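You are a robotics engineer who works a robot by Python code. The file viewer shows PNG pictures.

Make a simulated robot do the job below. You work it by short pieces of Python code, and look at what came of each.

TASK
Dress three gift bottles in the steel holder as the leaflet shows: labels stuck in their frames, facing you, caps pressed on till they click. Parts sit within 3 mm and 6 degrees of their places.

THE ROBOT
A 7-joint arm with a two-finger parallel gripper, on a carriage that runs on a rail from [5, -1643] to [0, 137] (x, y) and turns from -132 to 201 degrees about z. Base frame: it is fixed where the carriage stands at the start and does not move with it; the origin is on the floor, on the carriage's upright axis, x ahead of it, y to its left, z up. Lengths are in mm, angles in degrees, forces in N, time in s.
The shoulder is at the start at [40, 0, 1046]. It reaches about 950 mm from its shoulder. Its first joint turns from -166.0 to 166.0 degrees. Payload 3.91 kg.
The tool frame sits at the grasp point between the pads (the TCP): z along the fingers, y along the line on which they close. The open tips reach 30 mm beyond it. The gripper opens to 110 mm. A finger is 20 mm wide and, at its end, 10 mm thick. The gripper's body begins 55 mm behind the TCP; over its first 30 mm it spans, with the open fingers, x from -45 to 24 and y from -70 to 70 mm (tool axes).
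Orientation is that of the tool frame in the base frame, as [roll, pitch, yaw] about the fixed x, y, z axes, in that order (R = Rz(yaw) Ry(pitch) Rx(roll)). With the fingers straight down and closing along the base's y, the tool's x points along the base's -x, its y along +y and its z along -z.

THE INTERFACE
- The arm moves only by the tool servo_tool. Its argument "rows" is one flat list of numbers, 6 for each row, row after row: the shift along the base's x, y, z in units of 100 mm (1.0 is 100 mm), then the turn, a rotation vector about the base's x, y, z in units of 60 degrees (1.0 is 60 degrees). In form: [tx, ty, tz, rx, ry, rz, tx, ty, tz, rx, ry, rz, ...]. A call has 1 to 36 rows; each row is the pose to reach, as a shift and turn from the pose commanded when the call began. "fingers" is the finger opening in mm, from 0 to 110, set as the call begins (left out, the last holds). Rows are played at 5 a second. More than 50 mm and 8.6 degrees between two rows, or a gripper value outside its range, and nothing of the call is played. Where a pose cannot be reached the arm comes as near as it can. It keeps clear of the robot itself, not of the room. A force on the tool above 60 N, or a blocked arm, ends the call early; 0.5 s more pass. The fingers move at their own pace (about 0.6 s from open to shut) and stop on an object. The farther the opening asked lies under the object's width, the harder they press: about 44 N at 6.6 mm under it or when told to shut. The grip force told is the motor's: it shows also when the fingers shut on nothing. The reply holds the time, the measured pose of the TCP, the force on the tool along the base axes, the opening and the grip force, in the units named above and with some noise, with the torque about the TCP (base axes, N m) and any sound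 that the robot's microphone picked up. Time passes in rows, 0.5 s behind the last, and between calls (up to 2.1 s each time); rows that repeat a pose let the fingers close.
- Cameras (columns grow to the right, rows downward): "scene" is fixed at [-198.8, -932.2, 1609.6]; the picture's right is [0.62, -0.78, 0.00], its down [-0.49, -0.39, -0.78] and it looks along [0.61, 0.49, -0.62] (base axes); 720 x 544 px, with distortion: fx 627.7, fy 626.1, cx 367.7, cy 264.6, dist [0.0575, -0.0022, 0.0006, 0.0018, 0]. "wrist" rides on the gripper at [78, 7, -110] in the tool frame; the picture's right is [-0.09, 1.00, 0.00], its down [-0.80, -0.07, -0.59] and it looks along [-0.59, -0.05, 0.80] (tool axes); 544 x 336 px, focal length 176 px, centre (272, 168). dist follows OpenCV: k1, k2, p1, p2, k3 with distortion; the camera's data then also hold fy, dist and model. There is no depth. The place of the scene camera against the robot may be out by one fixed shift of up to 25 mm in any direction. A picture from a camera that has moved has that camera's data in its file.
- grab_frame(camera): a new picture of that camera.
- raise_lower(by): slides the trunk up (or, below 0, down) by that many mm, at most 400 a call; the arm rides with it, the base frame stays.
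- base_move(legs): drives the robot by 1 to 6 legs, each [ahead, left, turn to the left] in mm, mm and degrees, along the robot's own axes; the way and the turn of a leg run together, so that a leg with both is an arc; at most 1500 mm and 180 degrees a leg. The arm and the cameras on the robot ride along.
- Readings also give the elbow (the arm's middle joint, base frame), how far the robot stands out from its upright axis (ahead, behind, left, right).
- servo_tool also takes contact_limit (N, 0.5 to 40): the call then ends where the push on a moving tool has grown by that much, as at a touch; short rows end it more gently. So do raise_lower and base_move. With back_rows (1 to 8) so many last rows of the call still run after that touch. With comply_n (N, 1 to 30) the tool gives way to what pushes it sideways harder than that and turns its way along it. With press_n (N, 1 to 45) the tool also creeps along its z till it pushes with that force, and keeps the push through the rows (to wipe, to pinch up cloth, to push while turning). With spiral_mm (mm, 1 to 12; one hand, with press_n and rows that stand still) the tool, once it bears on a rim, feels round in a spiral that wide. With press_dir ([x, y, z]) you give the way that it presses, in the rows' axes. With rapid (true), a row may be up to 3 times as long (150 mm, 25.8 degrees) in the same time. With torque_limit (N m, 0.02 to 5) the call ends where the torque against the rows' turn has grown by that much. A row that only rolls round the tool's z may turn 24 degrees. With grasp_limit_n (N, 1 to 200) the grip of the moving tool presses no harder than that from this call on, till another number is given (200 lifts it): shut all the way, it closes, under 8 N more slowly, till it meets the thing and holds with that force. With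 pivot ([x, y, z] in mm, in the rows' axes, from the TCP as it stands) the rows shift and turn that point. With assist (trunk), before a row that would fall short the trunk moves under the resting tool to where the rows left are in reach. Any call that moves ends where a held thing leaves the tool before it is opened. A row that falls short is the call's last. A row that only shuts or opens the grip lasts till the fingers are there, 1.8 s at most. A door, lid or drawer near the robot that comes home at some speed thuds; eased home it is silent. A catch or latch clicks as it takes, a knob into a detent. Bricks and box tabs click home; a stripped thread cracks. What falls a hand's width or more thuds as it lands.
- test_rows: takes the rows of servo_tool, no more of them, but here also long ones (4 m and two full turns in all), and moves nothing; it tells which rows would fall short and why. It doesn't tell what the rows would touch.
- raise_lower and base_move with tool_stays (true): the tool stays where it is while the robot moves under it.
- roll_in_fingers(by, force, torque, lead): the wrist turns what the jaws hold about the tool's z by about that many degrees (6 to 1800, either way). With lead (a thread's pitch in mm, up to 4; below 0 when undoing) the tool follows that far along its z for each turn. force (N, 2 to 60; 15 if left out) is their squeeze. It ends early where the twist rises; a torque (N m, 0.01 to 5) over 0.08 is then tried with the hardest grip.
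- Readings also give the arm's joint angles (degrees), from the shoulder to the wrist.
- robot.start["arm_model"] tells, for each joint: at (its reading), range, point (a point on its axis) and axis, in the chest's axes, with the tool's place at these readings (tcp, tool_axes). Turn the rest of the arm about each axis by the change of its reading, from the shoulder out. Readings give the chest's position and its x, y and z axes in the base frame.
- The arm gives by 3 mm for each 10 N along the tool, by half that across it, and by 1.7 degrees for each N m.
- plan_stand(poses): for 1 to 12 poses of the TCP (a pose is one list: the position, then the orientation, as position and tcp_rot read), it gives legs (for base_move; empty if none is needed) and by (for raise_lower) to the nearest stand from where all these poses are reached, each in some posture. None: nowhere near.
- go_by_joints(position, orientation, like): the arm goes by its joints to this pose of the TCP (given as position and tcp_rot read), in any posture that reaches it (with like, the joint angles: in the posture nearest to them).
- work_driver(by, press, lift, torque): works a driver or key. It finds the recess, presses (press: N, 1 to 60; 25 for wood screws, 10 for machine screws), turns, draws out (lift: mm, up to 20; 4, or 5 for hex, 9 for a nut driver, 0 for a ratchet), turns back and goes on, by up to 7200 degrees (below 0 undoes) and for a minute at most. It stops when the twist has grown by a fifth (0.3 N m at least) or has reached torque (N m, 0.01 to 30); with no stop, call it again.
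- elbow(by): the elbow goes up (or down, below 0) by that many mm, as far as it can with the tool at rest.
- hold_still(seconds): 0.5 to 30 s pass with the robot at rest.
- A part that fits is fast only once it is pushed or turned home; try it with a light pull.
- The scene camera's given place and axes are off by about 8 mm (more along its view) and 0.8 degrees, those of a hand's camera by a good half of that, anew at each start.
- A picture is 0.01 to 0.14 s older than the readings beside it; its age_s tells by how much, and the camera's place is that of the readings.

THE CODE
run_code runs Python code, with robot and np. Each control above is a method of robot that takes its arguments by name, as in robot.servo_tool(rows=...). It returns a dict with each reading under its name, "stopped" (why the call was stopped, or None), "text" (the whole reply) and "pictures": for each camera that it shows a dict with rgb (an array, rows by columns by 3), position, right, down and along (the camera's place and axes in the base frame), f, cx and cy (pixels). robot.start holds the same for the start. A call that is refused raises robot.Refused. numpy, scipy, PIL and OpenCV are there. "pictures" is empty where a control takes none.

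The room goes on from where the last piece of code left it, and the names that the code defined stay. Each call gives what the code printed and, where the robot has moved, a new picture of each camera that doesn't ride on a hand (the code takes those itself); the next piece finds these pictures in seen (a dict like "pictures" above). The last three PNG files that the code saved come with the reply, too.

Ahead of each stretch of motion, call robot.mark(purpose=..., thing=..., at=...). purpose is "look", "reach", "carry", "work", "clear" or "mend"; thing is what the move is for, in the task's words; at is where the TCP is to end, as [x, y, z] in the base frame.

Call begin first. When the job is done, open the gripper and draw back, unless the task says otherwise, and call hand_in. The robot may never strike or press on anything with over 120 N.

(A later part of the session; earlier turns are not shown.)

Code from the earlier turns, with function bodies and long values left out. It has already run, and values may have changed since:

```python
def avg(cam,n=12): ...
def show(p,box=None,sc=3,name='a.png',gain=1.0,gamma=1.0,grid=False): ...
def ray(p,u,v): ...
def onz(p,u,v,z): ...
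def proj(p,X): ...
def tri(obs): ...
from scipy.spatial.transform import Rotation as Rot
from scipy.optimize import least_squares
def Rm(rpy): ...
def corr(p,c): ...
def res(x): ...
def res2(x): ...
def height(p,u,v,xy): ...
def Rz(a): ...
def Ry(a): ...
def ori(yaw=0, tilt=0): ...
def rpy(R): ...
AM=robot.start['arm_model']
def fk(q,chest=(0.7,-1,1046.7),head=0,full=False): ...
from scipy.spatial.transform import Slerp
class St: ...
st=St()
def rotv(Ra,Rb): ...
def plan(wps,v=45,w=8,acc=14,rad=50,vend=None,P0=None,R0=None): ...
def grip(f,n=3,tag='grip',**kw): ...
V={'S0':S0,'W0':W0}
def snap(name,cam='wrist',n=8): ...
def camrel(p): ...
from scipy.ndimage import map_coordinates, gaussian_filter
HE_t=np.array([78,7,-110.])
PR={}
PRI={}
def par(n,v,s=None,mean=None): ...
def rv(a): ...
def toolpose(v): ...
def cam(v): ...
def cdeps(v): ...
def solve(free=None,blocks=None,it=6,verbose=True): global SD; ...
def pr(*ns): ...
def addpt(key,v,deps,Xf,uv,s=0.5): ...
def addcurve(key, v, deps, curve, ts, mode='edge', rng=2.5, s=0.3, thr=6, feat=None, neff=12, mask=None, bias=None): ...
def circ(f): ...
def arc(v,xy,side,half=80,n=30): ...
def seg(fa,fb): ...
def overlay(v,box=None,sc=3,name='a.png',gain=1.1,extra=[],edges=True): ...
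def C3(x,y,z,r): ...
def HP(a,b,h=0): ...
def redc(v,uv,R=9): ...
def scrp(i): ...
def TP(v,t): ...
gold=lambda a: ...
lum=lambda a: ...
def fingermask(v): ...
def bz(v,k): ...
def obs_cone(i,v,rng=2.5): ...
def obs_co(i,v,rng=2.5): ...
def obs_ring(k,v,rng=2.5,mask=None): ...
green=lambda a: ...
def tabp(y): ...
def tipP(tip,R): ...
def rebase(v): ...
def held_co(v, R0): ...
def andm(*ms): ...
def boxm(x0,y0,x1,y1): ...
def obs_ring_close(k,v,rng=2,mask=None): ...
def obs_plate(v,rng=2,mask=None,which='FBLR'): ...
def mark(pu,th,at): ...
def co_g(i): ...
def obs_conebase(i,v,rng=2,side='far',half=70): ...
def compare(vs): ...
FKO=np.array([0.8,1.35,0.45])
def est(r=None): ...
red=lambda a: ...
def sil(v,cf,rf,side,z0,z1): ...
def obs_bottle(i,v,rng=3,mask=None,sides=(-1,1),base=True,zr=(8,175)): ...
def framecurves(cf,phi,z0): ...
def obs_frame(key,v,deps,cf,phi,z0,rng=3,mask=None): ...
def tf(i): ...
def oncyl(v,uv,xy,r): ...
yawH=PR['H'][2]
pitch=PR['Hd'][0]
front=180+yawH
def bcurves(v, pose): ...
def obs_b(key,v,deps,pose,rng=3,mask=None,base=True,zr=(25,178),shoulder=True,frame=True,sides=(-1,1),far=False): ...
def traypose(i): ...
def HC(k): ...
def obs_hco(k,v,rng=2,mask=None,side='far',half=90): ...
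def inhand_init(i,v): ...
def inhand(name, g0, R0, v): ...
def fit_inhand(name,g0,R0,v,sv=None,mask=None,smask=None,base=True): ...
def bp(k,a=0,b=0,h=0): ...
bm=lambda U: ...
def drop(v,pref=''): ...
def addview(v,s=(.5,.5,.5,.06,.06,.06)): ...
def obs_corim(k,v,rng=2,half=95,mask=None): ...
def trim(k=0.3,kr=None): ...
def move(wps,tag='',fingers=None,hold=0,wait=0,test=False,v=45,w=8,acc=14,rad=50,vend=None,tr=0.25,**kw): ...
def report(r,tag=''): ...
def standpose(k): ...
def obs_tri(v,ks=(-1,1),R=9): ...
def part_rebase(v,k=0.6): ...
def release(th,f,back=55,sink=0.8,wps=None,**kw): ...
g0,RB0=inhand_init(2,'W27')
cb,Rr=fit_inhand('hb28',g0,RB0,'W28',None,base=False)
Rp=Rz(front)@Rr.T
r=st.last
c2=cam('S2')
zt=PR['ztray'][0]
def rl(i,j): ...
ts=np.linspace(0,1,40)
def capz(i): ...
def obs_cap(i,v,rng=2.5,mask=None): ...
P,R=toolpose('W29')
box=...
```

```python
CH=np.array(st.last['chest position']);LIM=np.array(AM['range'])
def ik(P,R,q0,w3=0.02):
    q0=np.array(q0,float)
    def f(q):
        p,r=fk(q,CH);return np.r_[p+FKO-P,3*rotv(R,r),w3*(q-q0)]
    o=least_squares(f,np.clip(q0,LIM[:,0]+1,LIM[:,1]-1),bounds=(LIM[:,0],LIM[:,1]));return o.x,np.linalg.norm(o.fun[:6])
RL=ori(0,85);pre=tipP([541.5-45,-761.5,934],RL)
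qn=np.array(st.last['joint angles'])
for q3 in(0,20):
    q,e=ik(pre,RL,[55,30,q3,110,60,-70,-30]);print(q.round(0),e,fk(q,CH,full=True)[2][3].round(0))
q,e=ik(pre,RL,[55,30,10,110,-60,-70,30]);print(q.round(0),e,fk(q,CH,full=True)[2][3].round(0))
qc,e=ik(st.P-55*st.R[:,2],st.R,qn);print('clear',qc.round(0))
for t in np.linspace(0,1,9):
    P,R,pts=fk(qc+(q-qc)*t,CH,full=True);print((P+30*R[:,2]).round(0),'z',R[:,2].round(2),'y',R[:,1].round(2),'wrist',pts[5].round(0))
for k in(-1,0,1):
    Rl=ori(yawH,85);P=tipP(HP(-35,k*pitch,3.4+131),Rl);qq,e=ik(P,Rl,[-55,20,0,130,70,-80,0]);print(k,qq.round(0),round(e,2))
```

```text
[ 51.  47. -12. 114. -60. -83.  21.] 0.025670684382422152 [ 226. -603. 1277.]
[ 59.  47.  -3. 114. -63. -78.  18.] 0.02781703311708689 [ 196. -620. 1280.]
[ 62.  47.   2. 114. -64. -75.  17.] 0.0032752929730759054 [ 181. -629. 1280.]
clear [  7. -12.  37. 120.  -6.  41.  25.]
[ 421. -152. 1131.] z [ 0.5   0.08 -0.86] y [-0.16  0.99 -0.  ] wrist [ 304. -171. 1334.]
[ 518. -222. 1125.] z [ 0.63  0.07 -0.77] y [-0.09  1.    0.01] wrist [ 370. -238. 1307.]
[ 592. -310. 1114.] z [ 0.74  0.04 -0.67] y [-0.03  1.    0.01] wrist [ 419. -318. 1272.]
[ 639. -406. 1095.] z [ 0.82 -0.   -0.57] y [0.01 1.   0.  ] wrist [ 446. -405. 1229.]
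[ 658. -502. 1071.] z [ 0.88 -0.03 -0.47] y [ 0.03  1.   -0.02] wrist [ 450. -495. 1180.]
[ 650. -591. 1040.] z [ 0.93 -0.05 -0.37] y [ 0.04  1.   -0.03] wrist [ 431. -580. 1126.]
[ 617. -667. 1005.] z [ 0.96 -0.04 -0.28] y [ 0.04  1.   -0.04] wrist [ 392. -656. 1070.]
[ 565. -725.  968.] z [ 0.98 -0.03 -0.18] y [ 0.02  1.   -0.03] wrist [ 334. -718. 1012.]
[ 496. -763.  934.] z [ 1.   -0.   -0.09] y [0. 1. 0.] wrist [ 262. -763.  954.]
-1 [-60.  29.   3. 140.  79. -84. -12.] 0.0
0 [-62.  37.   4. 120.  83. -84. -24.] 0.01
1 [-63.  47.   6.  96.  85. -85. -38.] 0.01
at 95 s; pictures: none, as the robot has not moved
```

```python
release('third bottle',62,back=65,sink=1.0)
snap('W30');addview('W30');snap('S30','scene',10)
qn=np.array(st.last['joint angles'])
pre=tipP([492,-761.5,1000],RL);q,e=ik(pre,RL,[60,40,0,114,-64,-75,17]);print(q.round(0),e)
for t in np.linspace(0,1,11):
    P,R,pts=fk(qn+(q-qn)*t,CH,full=True);print((P+30*R[:,2]).round(0),'under',(P+R@[-45,0,-70]).round(0),'wrist',pts[5].round(0))
```

```text
clear t 97.6 [ 402.  -154.5 1165.1] d [-0.2 -0.3 -0.8] dr [-0.  -0.1  0.1] F [-0.1, 0.1, -0.2] M [0.02, 0.0, -0.03] gap 62.4 gf 0.0 q [8, -14, 37, 120, -4, 42, 24]  
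[ 61.  37.  -1. 116. -66. -73.  24.] 0.0017175946239787376
[ 416. -153. 1139.] under [ 405. -155. 1248.] wrist [ 299. -172. 1342.]
[ 495. -210. 1140.] under [ 468. -213. 1247.] wrist [ 350. -225. 1324.]
[ 558. -279. 1138.] under [ 518. -281. 1240.] wrist [ 390. -285. 1302.]
[ 605. -354. 1133.] under [ 553. -353. 1230.] wrist [ 418. -351. 1276.]
[ 634. -432. 1124.] under [ 572. -427. 1214.] wrist [ 433. -420. 1246.]
[ 646. -507. 1111.] under [ 575. -500. 1195.] wrist [ 434. -490. 1212.]
[ 641. -578. 1094.] under [ 564. -569. 1171.] wrist [ 422. -557. 1176.]
[ 622. -640. 1073.] under [ 539. -631. 1144.] wrist [ 397. -621. 1138.]
[ 589. -693. 1049.] under [ 502. -685. 1114.] wrist [ 360. -677. 1099.]
[ 545. -734. 1024.] under [ 453. -729. 1084.] wrist [ 313. -725. 1059.]
[ 491. -763. 1000.] under [ 396. -763. 1053.] wrist [ 257. -763. 1020.]
at 98 s; pictures: scene
```

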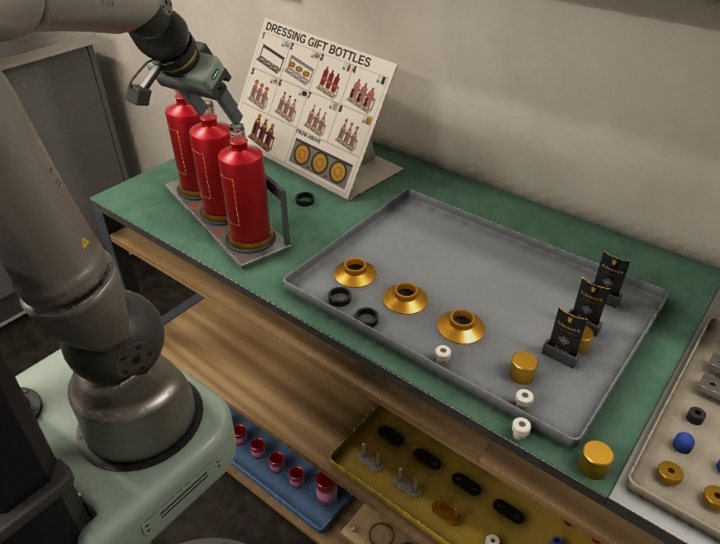

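```python
FL=np.diag([-1.,-1,1])
def orl(yaw=0,tilt=85): return ori(yaw,tilt)@FL
RL=orl(0,85);print(RL.round(2))
pre=tipP([492,-761.5,1000],RL);q,e=ik(pre,RL,[60,40,0,114,114,75,17]);print(q.round(0),e)
def jpath(qa,qb,n=11):
    for t in np.linspace(0,1,n):
        P,R,pts=fk(qa+(qb-qa)*t,CH,full=True)
        body=np.array([P+R@[x,y,z] for x in(-45,24) for y in(-70,70) for z in(-55,-105)])
        print((P+30*R[:,2]).round(0),'z',R[:,2].round(2),'x',R[:,0].round(2),'bodymin',body[body[:,2].argmin()].round(0),'cam',(P+R@HE_t).round(0),'wrist',pts[5].round(0))
jpath(qn,q)
for x in(541.5,632.7,722.8):
    qq,e=ik(tipP([x,-761,930],RL),RL,q);print(qq.round(0),round(e,2))
for k in(-1,0,1):
    Rl=orl(yawH,85);P=tipP(HP(-35,k*pitch,3.4+131),Rl);qq,e=ik(P,Rl,[-55,20,0,130,70,-80,150]);print(k,qq.round(0),round(e,2))
```

```text
[[ 0.09  0.    1.  ]
 [ 0.   -1.    0.  ]
 [ 1.    0.   -0.09]]
[ 61.  37.  -0. 116. 114.  73.  24.] 0.0015137771567617895
[ 416. -153. 1139.] z [ 0.5   0.08 -0.86] x [-0.85 -0.14 -0.51] bodymin [ 342.  -94. 1200.] cam [ 279. -169. 1220.] wrist [ 299. -172. 1342.]
[ 431. -189. 1107.] z [ 0.35  0.15 -0.93] x [-0.93  0.15 -0.33] bodymin [ 373. -267. 1164.] cam [ 310. -192. 1212.] wrist [ 350. -225. 1324.]
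[ 444. -220. 1083.] z [ 0.23  0.28 -0.93] x [-0.91  0.41 -0.1 ] bodymin [ 378. -295. 1136.] cam [ 344. -221. 1208.] wrist [ 390. -285. 1302.]
[ 461. -250. 1068.] z [ 0.18  0.43 -0.89] x [-0.78  0.61  0.13] bodymin [ 439. -361. 1106.] cam [ 378. -258. 1205.] wrist [ 418. -351. 1276.]
[ 482. -285. 1059.] z [ 0.21  0.57 -0.79] x [-0.59  0.72  0.37] bodymin [ 436. -394. 1076.] cam [ 412. -307. 1202.] wrist [ 433. -420. 1246.]
[ 507. -330. 1055.] z [ 0.31  0.68 -0.67] x [-0.37  0.73  0.57] bodymin [ 436. -426. 1053.] cam [ 441. -368. 1197.] wrist [ 434. -490. 1212.]
[ 531. -390. 1053.] z [ 0.46  0.71 -0.53] x [-0.17  0.65  0.74] bodymin [ 439. -462. 1035.] cam [ 459. -440. 1187.] wrist [ 422. -557. 1176.]
[ 549. -466. 1048.] z [ 0.65  0.66 -0.38] x [-0.01  0.51  0.86] bodymin [ 441. -506. 1018.] cam [ 464. -522. 1171.] wrist [ 397. -621. 1138.]
[ 553. -558. 1038.] z [ 0.82  0.51 -0.26] x [0.09 0.33 0.94] bodymin [ 440. -560. 1002.] cam [ 449. -609. 1149.] wrist [ 360. -677. 1099.]
[ 535. -659. 1022.] z [ 0.95  0.28 -0.16] x [0.12 0.15 0.98] bodymin [ 428. -623.  984.] cam [ 414. -694. 1122.] wrist [ 313. -725. 1060.]
[ 491. -763. 1000.] z [ 1.   -0.   -0.09] x [0.09 0.   1.  ] bodymin [ 403. -693.  962.] cam [ 359. -770. 1089.] wrist [ 257. -763. 1020.]
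[ 58.  49.   2. 109. 119.  72.  19.] 0.0
[ 51.  53.   4.  97. 124.  64.  22.] 0.0
[ 46.  60.   6.  82. 126.  55.  27.] 0.01
-1 [-59.  29.   4. 140.  79. -84. 168.] 0.0
0 [-61.  37.   5. 119.  82. -85. 156.] 0.0
1 [-62.  47.   7.  96.  84. -85. 142.] 0.01
at 98 s; pictures: none, as the robot has not moved
```

```python
def dense_rows(Ps,Rs,v=45,w=8.2,acc=12,vend=None):
    Ps=np.array(Ps);k=v/w
    ang=np.array([np.linalg.norm(rotv(a,b)) for a,b in zip(Rs[:-1],Rs[1:])]);dp=np.linalg.norm(np.diff(Ps,axis=0),axis=1)
    ds=np.maximum(dp,ang*k)+1e-9;s=np.r_[0,np.cumsum(ds)];n=len(s);L=s[-1]
    vv=np.full(n,float(v))
    T=np.diff(Ps,axis=0)/ds[:,None];kap=np.r_[0,np.linalg.norm(np.diff(T,axis=0),axis=1)/(.5*(ds[1:]+ds[:-1])),0];kap=gaussian_filter(kap,2)
    vv=np.minimum(vv,np.sqrt(1.5*acc/(kap+1e-9)));vv[0]=2;vv[-1]=1
    if vend: vv[s>L-vend[0]]=np.minimum(vv[s>L-vend[0]],vend[1])
    for i in range(1,n): vv[i]=min(vv[i],np.sqrt(vv[i-1]**2+2*acc*ds[i-1]))
    for i in range(n-2,-1,-1): vv[i]=min(vv[i],np.sqrt(vv[i+1]**2+2*acc*ds[i]))
    t=np.r_[0,np.cumsum(2*ds/(vv[1:]+vv[:-1]))];m=int(np.ceil(t[-1]));tt=np.linspace(0,t[-1],m+1)[1:]
    P=np.stack([np.interp(tt,t,Ps[:,j]) for j in range(3)],1);R=Slerp(t,Rot.from_matrix(np.array(Rs)))(np.minimum(tt,t[-1])).as_matrix()
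    rows=[];prev=np.zeros(3)
    for p,r in zip(P,R):
        a=rotv(st.R,r);nn=np.linalg.norm(a)
        if nn>1e-6:
            b=a-360*a/nn
            if np.linalg.norm(b-prev)<np.linalg.norm(a-prev): a=b
        prev=a;rows.append(np.r_[(p-st.P)/100,a/60])
    return np.array(rows),P,R
def play(rows,P,R,tag='',test=False,tr=.25,**kw):
    if test:
        idx=np.unique(np.linspace(0,len(rows)-1,min(36,len(rows))).round().astype(int))
        t=robot.test_rows(rows=rows[idx].ravel().tolist());print(tag,len(rows),'rows',t['text']);return t
    r=robot.servo_tool(rows=rows.ravel().tolist(),**kw)
    if r['stopped']: st.P=est(r);st.R=Rm(r['tcp_rot'])
    else: st.P,st.R=P[-1].copy(),R[-1].copy()
    report(r,tag)
    if not r['stopped'] and tr: trim(tr)
    return r
from scipy.interpolate import BSpline
def bsp(C,t,k=3):
    C=np.array(C,float);k=min(k,len(C)-1);kn=np.r_[[0]*k,np.linspace(0,1,len(C)-k+1),[1]*k];return BSpline(kn,C,k)(t)
pre=tipP([505,-761.5,958],RL);q,e=ik(pre,RL,[60,40,0,114,114,75,17])
ts=np.linspace(0,1,200)
tips=bsp([st.P+30*st.R[:,2],[425,-260,1145],[500,-480,1110],[500,-745,1040],[505,-761.5,958]],ts)
u=np.clip(ts/0.92,0,1);u=u+0*u
Rs=[fk(qn+(q-qn)*a,CH)[1] for a in u]
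e0=rotv(Rs[0],st.R);e1=rotv(Rs[-1],RL);Rs=[rv(e0*(1-a)+e1*a)@R for a,R in zip(u,Rs)]
Ps=[tipP(t,R) for t,R in zip(tips,Rs)]
rows,P,R=dense_rows(Ps,Rs)
def follow(P,R,q0,step=2):
    q=np.array(q0,float)
    for i,(p,r) in enumerate(zip(P,R)):
        q,e=ik(p,r,q)
        if i%step==0 or i==len(P)-1:
            body=np.array([p+r@[x,y,z] for x in(-45,24) for y in(-70,70) for z in(-55,-105)])
            print(i,(p+30*r[:,2]).round(0),'z',r[:,2].round(2),'q',q.round(0),round(e,1),'bodymin',body[:,2].min().round(0))
follow(P,R,qn);play(rows,P,R,test=True)
```

```text
0 [ 417. -156. 1140.] z [ 0.49  0.08 -0.87] q [  8. -13.  36. 120.  -3.  43.  23.] 0.0 bodymin 1201.0
2 [ 420. -183. 1141.] z [ 0.41  0.11 -0.9 ] q [  8. -13.  31. 119.   4.  48.  20.] 0.0 bodymin 1200.0
4 [ 427. -229. 1140.] z [ 0.3   0.19 -0.94] q [ 11. -11.  23. 117.  14.  55.  17.] 0.0 bodymin 1196.0
6 [ 437. -278. 1137.] z [ 0.21  0.3  -0.93] q [ 15.  -7.  16. 114.  22.  61.  16.] 0.0 bodymin 1189.0
8 [ 448. -327. 1131.] z [ 0.16  0.43 -0.89] q [ 20.  -2.  10. 112.  30.  68.  15.] 0.0 bodymin 1170.0
10 [ 459. -378. 1123.] z [ 0.17  0.56 -0.81] q [ 26.   4.   5. 110.  37.  73.  16.] 0.0 bodymin 1144.0
12 [ 470. -431. 1114.] z [ 0.23  0.66 -0.71] q [ 32.  10.   1. 108.  45.  78.  18.] 0.0 bodymin 1117.0
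14 [ 480. -485. 1103.] z [ 0.34  0.73 -0.59] q [ 37.  16.  -3. 106.  52.  82.  20.] 0.0 bodymin 1091.0
16 [ 488. -541. 1090.] z [ 0.48  0.74 -0.47] q [ 43.  22.  -5. 105.  61.  85.  23.] 0.0 bodymin 1066.0
18 [ 493. -597. 1075.] z [ 0.64  0.68 -0.35] q [ 48.  27.  -6. 105.  70.  85.  26.] 0.0 bodymin 1043.0
20 [ 497. -649. 1058.] z [ 0.8   0.55 -0.25] q [ 52.  31.  -7. 107.  81.  84.  29.] 0.0 bodymin 1020.0
22 [ 500. -695. 1036.] z [ 0.92  0.36 -0.17] q [ 54.  34.  -7. 110.  93.  80.  29.] 0.0 bodymin 996.0
24 [ 502. -731. 1010.] z [ 0.99  0.13 -0.11] q [ 56.  36.  -6. 115. 108.  77.  26.] 0.0 bodymin 971.0
26 [ 504. -753.  982.] z [ 1.    0.   -0.09] q [ 56.  40.  -5. 116. 117.  76.  23.] 0.0 bodymin 945.0
28 [ 505. -762.  958.] z [ 1.    0.   -0.09] q [ 56.  44.  -5. 114. 118.  77.  22.] 0.0 bodymin 921.0
 29 rows every row is in reach
at 98 s; pictures: scene
```

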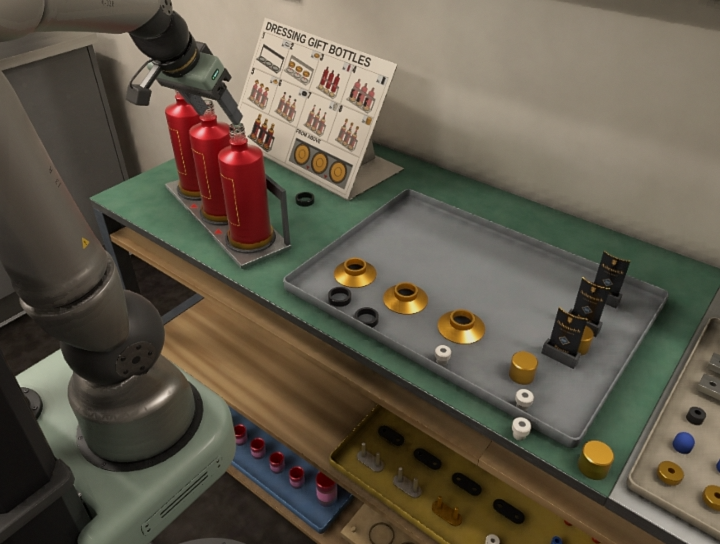

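```python
mark('reach','first label',tipP([543,-761.5,930],RL))
play(rows,P,R,'to label')
snap('W31');addview('W31');snap('S31','scene',12)
show(V['W31'],None,2.6,'a.png',1.2,0.85,grid=20)
show(V['S31'],(400,220,680,440),5,'b.png',1.4,0.8,grid=20)
```

```text
to label t 103.7 [ 475.3 -762.6  961.4] d [ 0.2 -1.1  0.8] dr [-0.3 -0.1  0. ] F [0.3, -0.1, -0.4] M [-0.02, 0.01, -0.02] gap 62.4 gf 0.1 q [54, 44, -7, 114, 118, 78, 22]
at 104 s; pictures: scene, a.png, b.png
```

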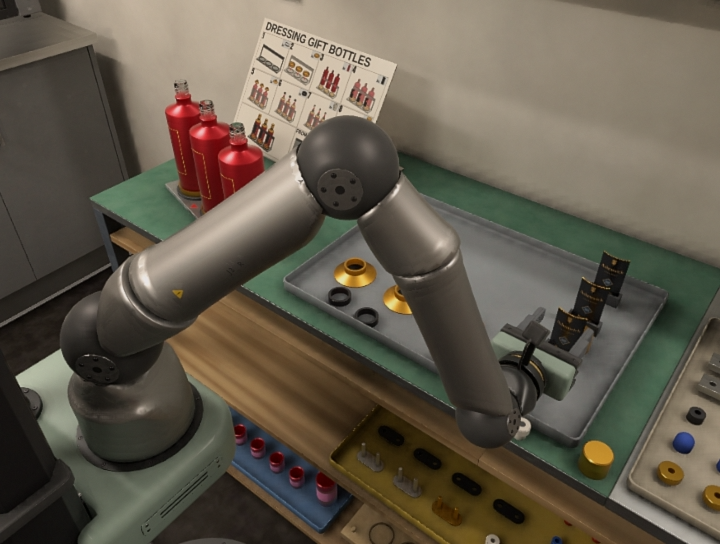

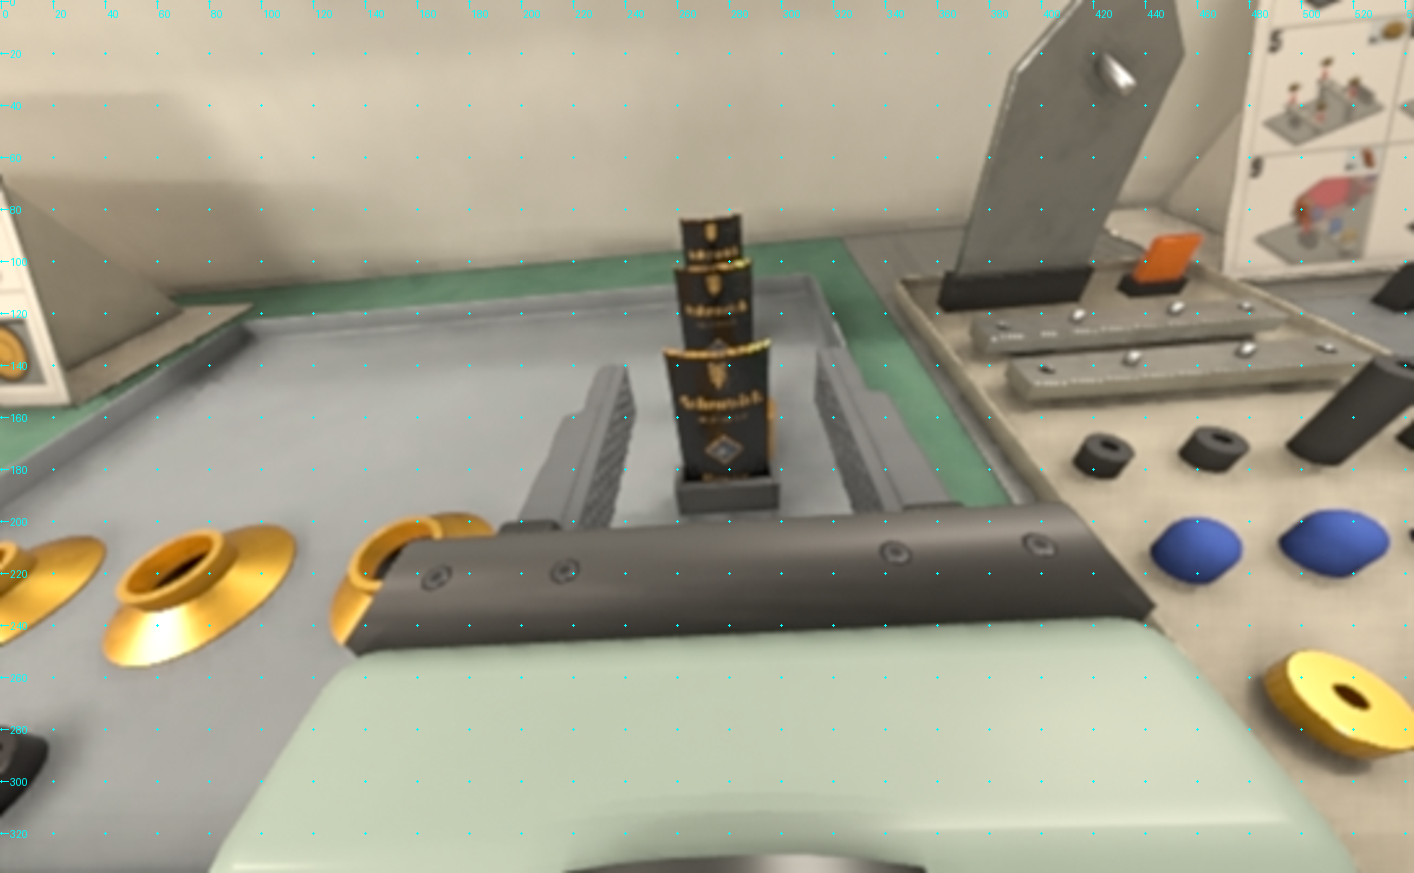

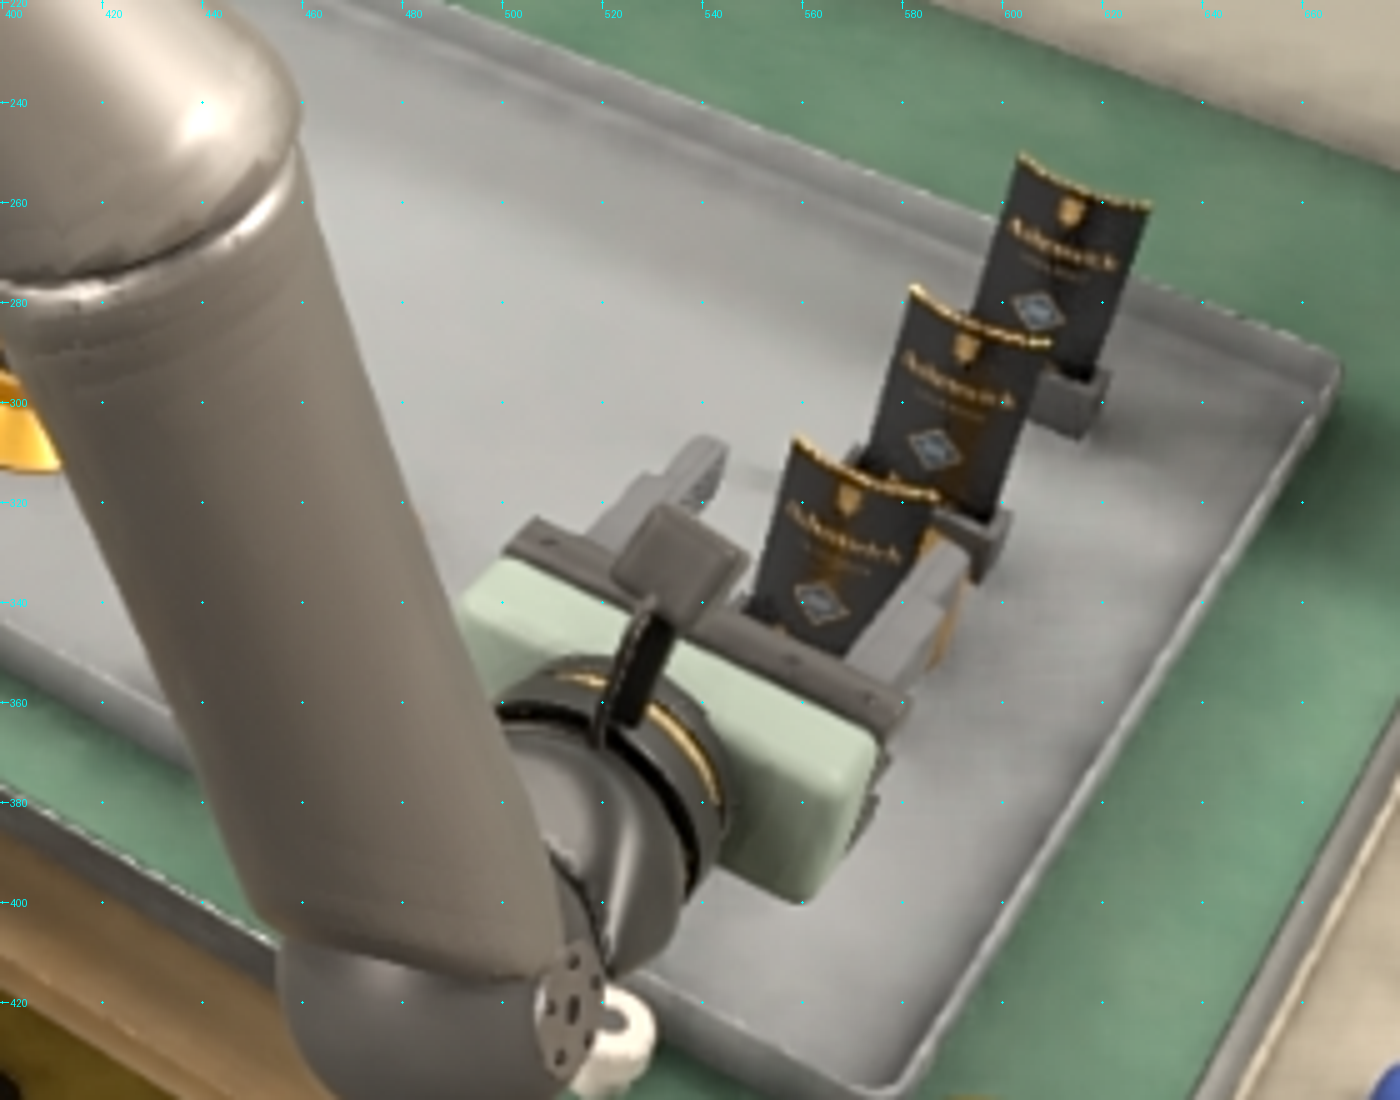

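```python
par('lad',[22.5,2.0,96],[1,.6,2])  # half width, thickness, height
par('logo',[-59,-10],[5,5])
for i,(x,y,a) in enumerate([(541.6,-761.6,184),(632.8,-760.6,181),(722.8,-760.6,180)]): par('la%d'%i,[x,y,a,0,0],[3,3,5,1.5,.5])
def labpose(i):
    def f():
        x,y,a,p,r=PR['la%d'%i];return np.array([x,y,PR['ztray'][0]+PR['lad'][2]]),Rz(a)@rv([r,p,0])
    return f
def LP(pose,th,dr,z):
    # th: -1..1 across, dr: 0 outer .. 1 inner, z from the top
    w,t,H=PR['lad'];Ro=39+t;a=np.arcsin(w/Ro);th,dr,z=np.broadcast_arrays(np.atleast_1d(th),dr,z);r=Ro-dr*t
    c,R=pose();return c+np.c_[r*np.cos(a*th)-Ro*np.cos(a),r*np.sin(a*th),z]@R.T
def blob(v,uv,R,feat,thr):
    a=V[v]['rgb'];u0,v0=int(round(uv[0])),int(round(uv[1]));s=a[v0-R:v0+R+1,u0-R:u0+R+1];w=np.clip(feat(s)-thr,0,None);yy,xx=np.mgrid[-R:R+1,-R:R+1]
    return np.array([u0+(xx*w).sum()/w.sum(),v0+(yy*w).sum()/w.sum()])
def obs_lab(key,v,deps,pose,rng=2,top=True,sides={},mask=None,bottom=False):
    deps=deps+['lad'];m=andm(mask,lambda U:U[:,0]>-1)
    if top: addcurve(key+'top',v,deps,lambda t:LP(pose,t,.5,0),np.linspace(-.88,.88,24),'bright',rng,feat=lambda a:a[...,0]-.6*a[...,2],mask=m,thr=4,neff=8)
    for s,(z0,z1) in sides.items():
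        c,R=pose();d=R.T@(cam(v)['position']-LP(pose,s,0,-30)[0]);a=np.arcsin(PR['lad'][0]/(39+PR['lad'][1]))
        # silhouette is the inner corner when seen from beyond the edge face
        az=np.arctan2(d[1]*s,d[0]);dr=1 if az>a else 0
        addcurve(key+'s%d'%s,v,deps,lambda t,s=s,dr=dr,z0=z0,z1=z1:LP(pose,s,dr,z0+(z1-z0)*t),np.linspace(0,1,20),'edge',rng,feat=lambda a:a[...,2],mask=m,thr=4,neff=5,bias=bz(v,'lab'))
def ld(i): return ['la%d'%i,'ztray'],labpose(i)
def cone_full(i,v,rng=2,half=100):
    n='cone%d'%i
    addcurve(n+'base',v,[n,'ztray','coned'],circ(lambda:(*PR[n],PR['ztray'][0]+.5,PR['coned'][0])),arc(v,PR[n],'near',half),'edge',rng,feat=gold,mask=fingermask(v),bias=bz(v,'gold'))
for rng in(2.5,1.5):
    cone_full(0,'W31',rng);cone_full(1,'W31',rng)
    # label y axis is -y of the base: side +1 is the -y edge
    obs_lab('la0','S2',*ld(0),rng,sides={-1:(-4,-70),1:(-45,-70)});obs_lab('la1','S2',*ld(1),rng,sides={-1:(-4,-60),1:(-25,-65)});obs_lab('la2','S2',*ld(2),rng,sides={-1:(-4,-50),1:(-4,-65)})
    obs_lab('la0','W31',*ld(0),rng,sides={-1:(-4,-70),1:(-4,-22)});obs_lab('la1','W31',*ld(1),rng,sides={-1:(-4,-45),1:(-4,-45)});obs_lab('la2','W31',*ld(2),rng,sides={-1:(-4,-30),1:(-4,-30)})
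    obs_lab('la1','W11',*ld(1),rng,sides={-1:(-20,-72)});obs_lab('la0','W11',*ld(0),rng,top=False,sides={-1:(-50,-72)});obs_lab('la2','W27',*ld(2),rng,sides={-1:(-4,-60)})
    obs_lab('la2','W7',*ld(2),rng,top=False,sides={-1:(-4,-72)});obs_lab('la1','W7',*ld(1),rng,top=False,sides={-1:(-45,-72)})
    for i in range(3): obs_lab('la%d'%i,'W2',*ld(i),rng,sides={-1:(-4,-40)})
    solve(free=['la0','la1','la2','lad','v_W31','b_lab_wrist','b_lab_scene'])
pr('la0','la1','la2','lad','v_W31','b_lab_wrist','b_lab_scene')
overlay('W31',(220,70,340,210),8,'a.png',1.4);overlay('S2',(535,240,640,375),8,'b.png',1.4);overlay('W11',(0,50,180,290),4.5,'c.png',1.4)
```

```text
cost 117.4 step 0.01
cost 104.3 step 0.004
la0 [ 5.4244e+02 -7.6088e+02  1.8149e+02 -6.7000e-01  1.7000e-01] +- [0.34 0.25 0.7  0.27 0.23]
la1 [ 6.3228e+02 -7.6064e+02  1.8110e+02  5.9000e-01  6.0000e-02] +- [0.36 0.25 0.66 0.29 0.24]
la2 [ 7.2258e+02 -7.6052e+02  1.8130e+02 -2.9000e-01 -4.0000e-02] +- [0.33 0.25 0.62 0.35 0.27]
lad [22.2   0.91 96.31] +- [0.07 0.44 0.11]
v_W31 [-0.59  0.4  -0.79  0.06  0.11 -0.12] +- [0.24 0.21 0.18 0.03 0.05 0.04]
b_lab_wrist [-0.17] +- [0.13]
b_lab_scene [-0.12] +- [0.16]
at 104 s; pictures: a.png, b.png, c.png
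```

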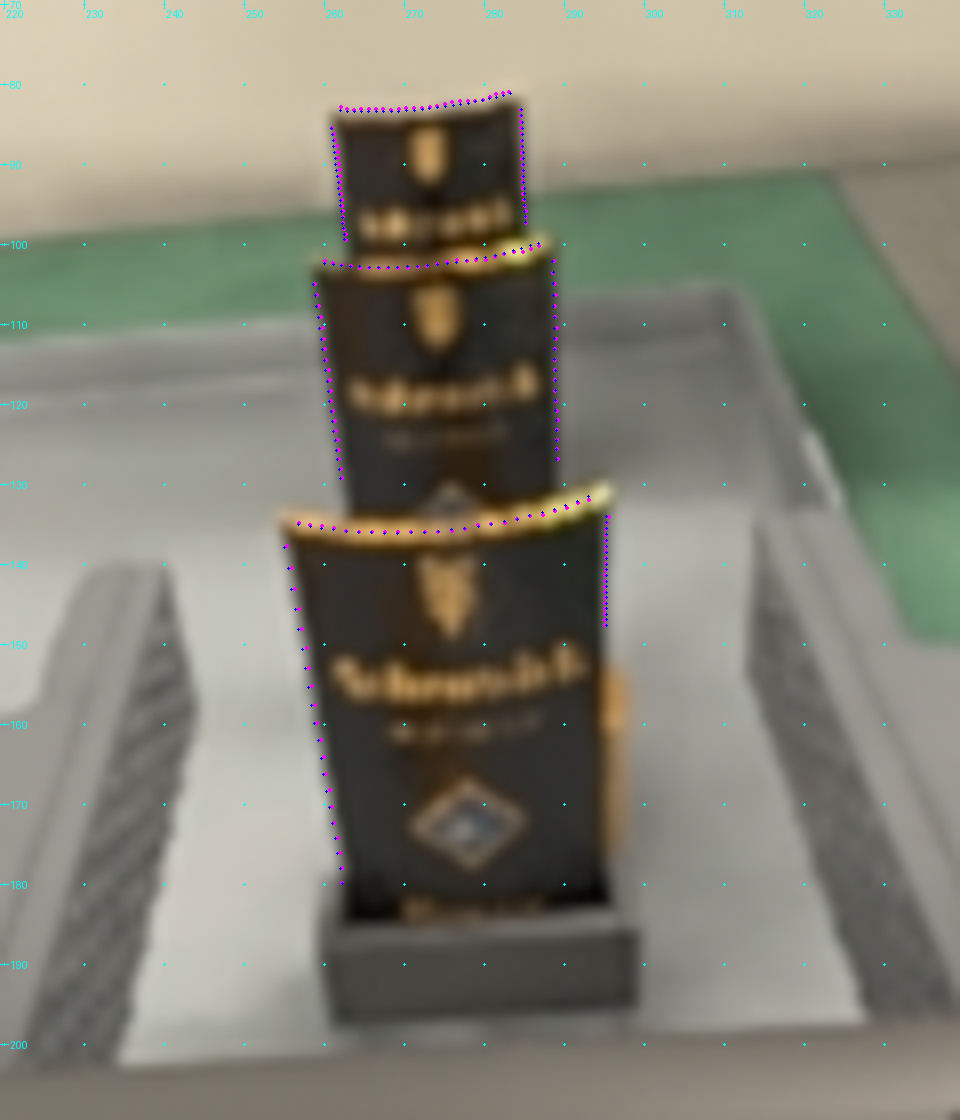

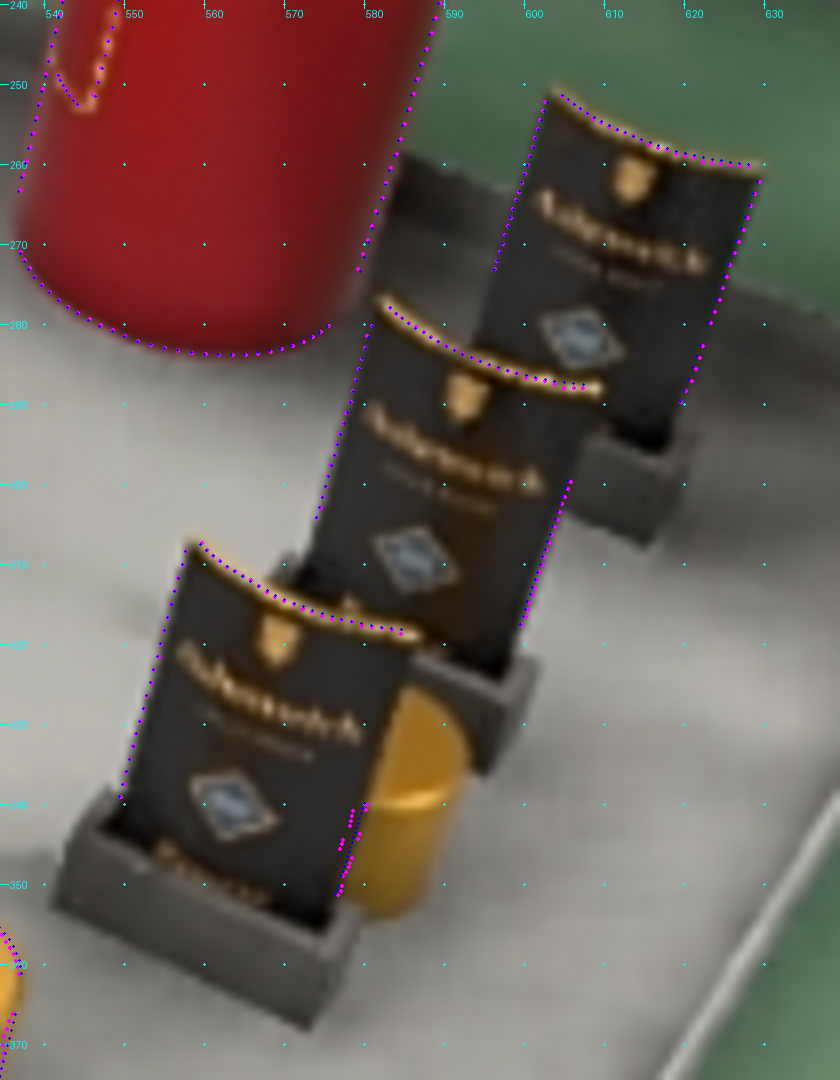

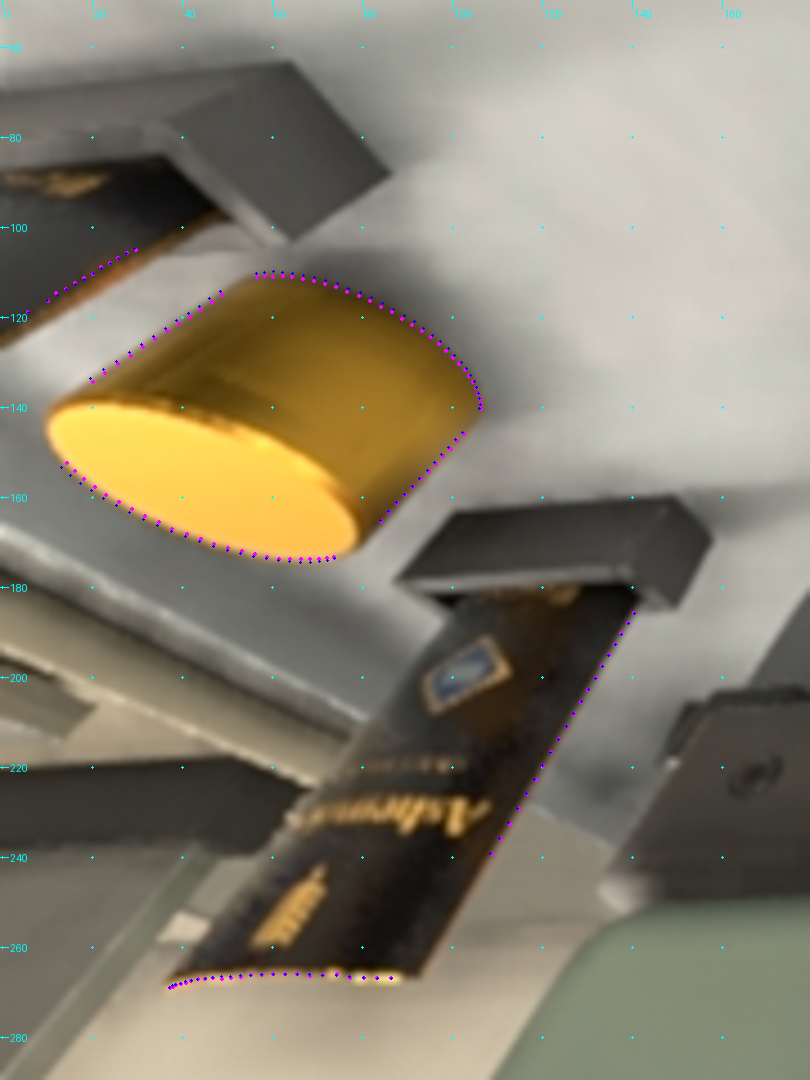

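```python
drop('W11','la0');drop('S2','la0s1')
PR['lad'][1]=2.2
for i in range(3): PRI['la%d'%i]=(np.array([PR['la%d'%i][0],-760.7,180.4,0,0]),np.array([3,3,1,.4,.2]))
for rng in(2,1.3):
    addcurve('la0o','W11',['la0','lad'],lambda t:LP(labpose(0),-1,0,-50-20*t),np.linspace(0,1,20),'edge',rng,feat=gold,thr=2,neff=5)
    addcurve('la0i','W11',['la0','lad'],lambda t:LP(labpose(0),-1,1,-50-20*t),np.linspace(0,1,20),'edge',rng,feat=lambda a:a[...,2],thr=2,neff=5)
    solve(free=['la0','la1','la2','lad','v_W31','b_lab_wrist','b_lab_scene'])
pr('la0','la1','la2','lad')
overlay('W11',(0,70,70,135),12,'a.png',1.4)
# finger outlines
g=V['W31']['gap']/2
ex=[np.array([TP('W31',[x,s*y,30]) for x in np.linspace(-10,10,11)]) for s in(-1,1) for y in(g,)]+[np.array([TP('W31',[x,s*g,z]) for z in np.linspace(30,-10,21)]) for s in(-1,1) for x in(-10,10)]+[np.array([TP('W31',[10,s*y,30]) for y in np.linspace(g,g+10,6)]) for s in(-1,1)]
overlay('W31',(215,120,340,185),11,'b.png',1.0,extra=ex,edges=False)
overlay('S31',(515,295,605,360),14,'c.png',1.3,extra=ex+[np.array([TP('W31',scrp(i)) for i in range(4)])],edges=False)
```

```text
cost 95.9 step 0.006
cost 97.5 step 0.003
la0 [ 5.4253e+02 -7.6076e+02  1.8092e+02  0.0000e+00 -1.0000e-02] +- [0.26 0.23 0.53 0.24 0.16]
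la1 [ 6.3240e+02 -7.6051e+02  1.8055e+02  3.7000e-01  5.0000e-02] +- [0.29 0.22 0.5  0.22 0.16]
la2 [ 7.2263e+02 -7.6036e+02  1.8089e+02 -1.8000e-01  1.0000e-02] +- [0.27 0.24 0.5  0.26 0.17]
lad [22.2   0.85 96.28] +- [0.07 0.36 0.1 ]
at 104 s; pictures: a.png, b.png, c.png
```

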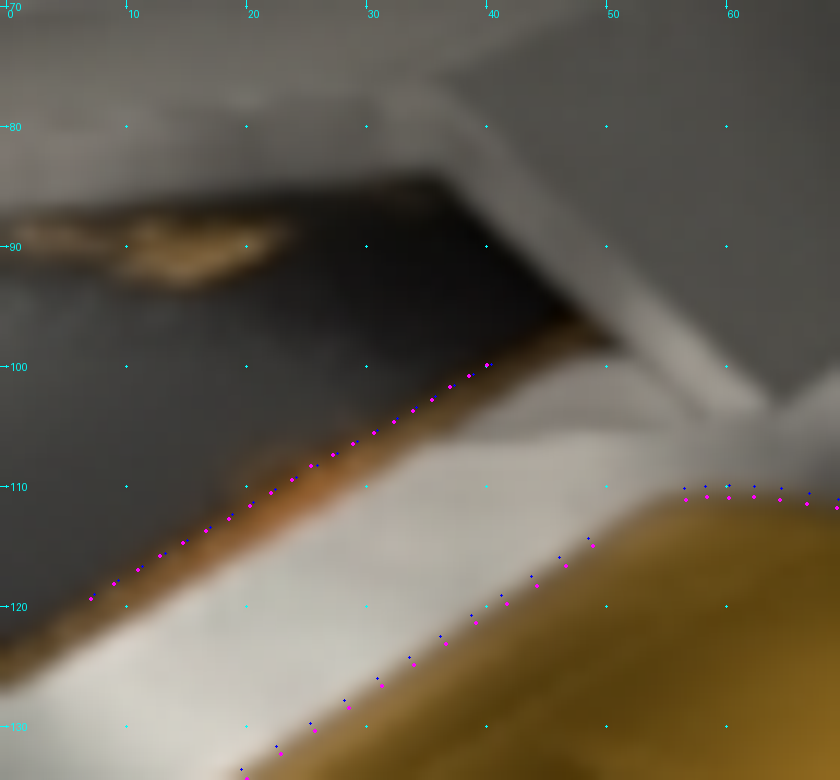

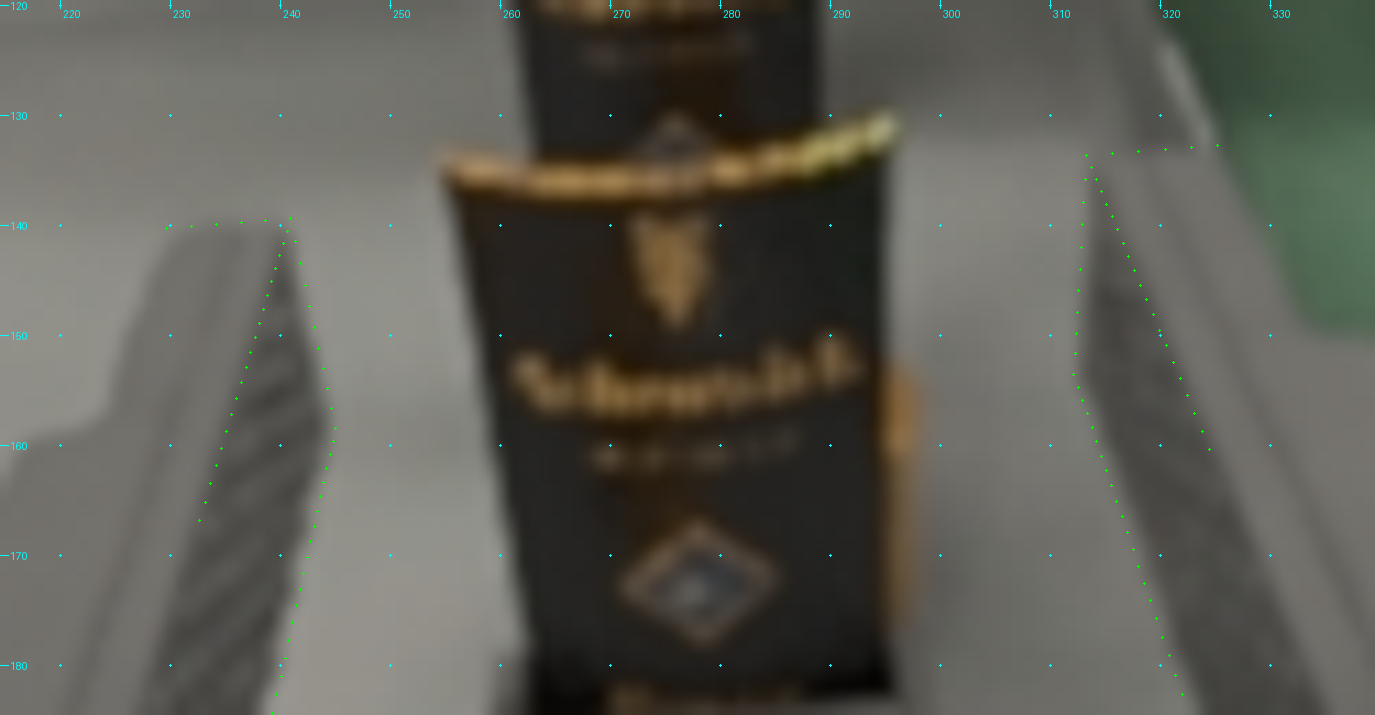

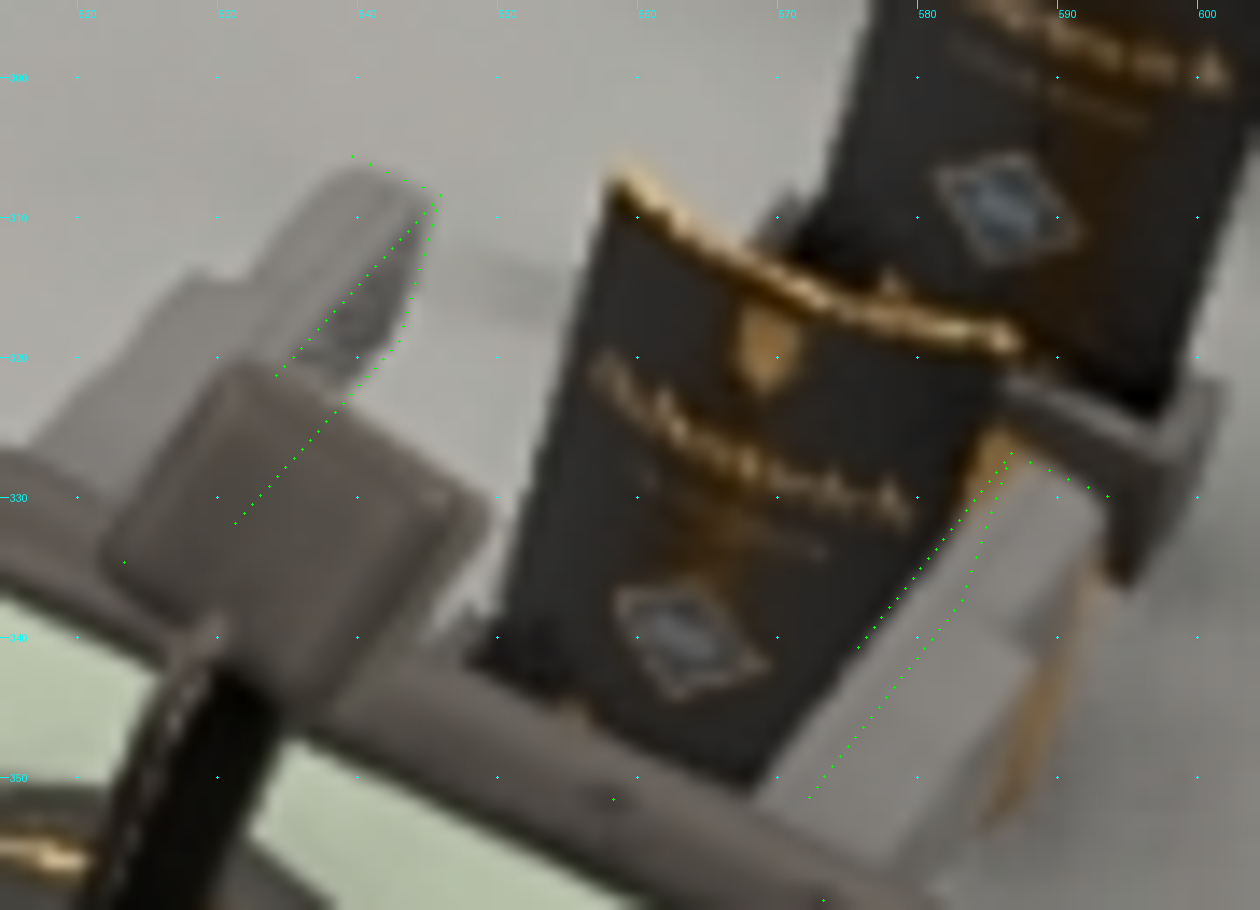

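```python
X=LP(labpose(0),-1,0,-60)[0];c=cam('W11');a=np.arcsin(22.2/41)
for nm,d in[('radial',np.array([np.cos(a),-np.sin(a),0])),('x',np.array([1.,0,0]))]:
    U=proj(c,[X,X+d,X+[0,0,1]]);T=U[2]-U[0];T/=np.linalg.norm(T);n=np.array([-T[1],T[0]]);print(nm,'px per mm',(U[1]-U[0])@n)
U=proj(c,LP(labpose(0),-1,0,np.linspace(-52,-68,15)));o=np.arange(-4,7,.5)
n=n if n[1]>0 else -n
for ch in(0,2): print(np.round([map_coordinates(V['W11']['rgb'][...,ch],[U[:,1]+k*n[1],U[:,0]+k*n[0]],order=3).mean() for k in o]))
print(o)
```

```text
radial px per mm -1.6612258121054826
x px per mm -2.4140094142529676
[ 32.  33.  34.  35.  36.  37.  40.  44.  52.  62.  72.  78.  83.  89.
  98. 108. 117. 122. 124. 124. 124. 124.]
[ 28.  28.  28.  27.  26.  24.  21.  19.  19.  21.  24.  27.  33.  43.
  60.  78.  95. 105. 110. 113. 114. 114.]
[-4.  -3.5 -3.  -2.5 -2.  -1.5 -1.  -0.5  0.   0.5  1.   1.5  2.   2.5
  3.   3.5  4.   4.5  5.   5.5  6.   6.5]
at 104 s; pictures: none, as the robot has not moved
```

```python
PR['lad'][1]=2;PRI['lad']=(np.array([22.5,2,96]),np.array([1,.02,2]));drop('W11','la0i')
solve(free=['la0','la1','la2','lad','v_W31','b_lab_wrist','b_lab_scene']);pr('la0','la1','la2','lad')
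def lab_g(i,ov=1.4,dz=-20):
    c,R=labpose(i)();Rg=orl(PR['la%d'%i][2]-180,85);return tipP(c+R@[-ov,0,dz],Rg),Rg
g,Rg=lab_g(0)
part_rebase('W31',0.35)
move([(g+[-14,0,2],Rg),(g,Rg)],'at label',v=15,rad=12,vend=(8,4),contact_limit=3,tr=0)
snap('W32');addview('W32');snap('S32','scene',12)
def labrel(i,v):
    P,R=toolpose(v);c,Rl=labpose(i)();tip=P+30*R[:,2]
    print('tip in label frame (x<0 = past the corner)',(Rl.T@(tip-c)).round(2),'per finger',[(Rl.T@(tip+s*22.2*R[:,1]-c))[0].round(2) for s in(-1,1)],'rot',rotv(Rl@orl(180,85),R).round(2))
for rng in(2.5,1.5):
    obs_lab('la0','W32',*ld(0),rng,sides={-1:(-4,-12),1:(-4,-12)});obs_lab('la1','W32',*ld(1),rng,sides={-1:(-4,-20),1:(-4,-20)})
    cone_full(1,'W32',rng);cone_full(2,'W32',rng)
    solve(free=['v_W32'],verbose=False)
pr('v_W32');labrel(0,'W32')
def fex(v):
    g=V[v]['gap']/2
    return [np.array([TP(v,[x,s*g,30]) for x in np.linspace(-10,10,11)]) for s in(-1,1)]+[np.array([TP(v,[10,s*y,30]) for y in np.linspace(g,g+10,6)]) for s in(-1,1)]
overlay('W32',(210,80,350,210),8,'a.png',1.3,extra=fex('W32'))
overlay('S32',(525,290,615,365),12,'b.png',1.3,extra=fex('W32'),edges=False)
```

```text
cost 105.1 step 0.006
la0 [ 5.4190e+02 -7.6062e+02  1.8041e+02  3.6000e-01 -0.0000e+00] +- [0.17 0.23 0.52 0.21 0.16]
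la1 [ 6.3176e+02 -7.6038e+02  1.8033e+02  3.2000e-01  2.0000e-02] +- [0.21 0.22 0.51 0.23 0.16]
la2 [ 7.2192e+02 -7.6021e+02  1.8054e+02 -1.3000e-01  1.0000e-02] +- [0.14 0.23 0.5  0.26 0.17]
lad [22.2   2.   96.21] +- [0.07 0.02 0.1 ]
at label t 106.3 [ 513.4 -761.6  932.9] d [-0.2 -0.8  0.1] dr [ 0.1  0.3 -0. ] F [0.5, -0.2, 0.2] M [-0.02, 0.0, -0.02] gap 62.4 gf 0.1 q [52, 49, -5, 109, 121, 76, 21]  
v_W32 [-2.52  1.07  0.2  -0.07  0.02 -0.04] +- [0.15 0.08 0.1  0.03 0.05 0.04]
tip in label frame (x<0 = past the corner) [ -0.11   0.63 -20.4 ] per finger [np.float64(-0.13), np.float64(-0.09)] rot [ 0.    0.68 -0.06]
at 106 s; pictures: scene, a.png, b.png
```

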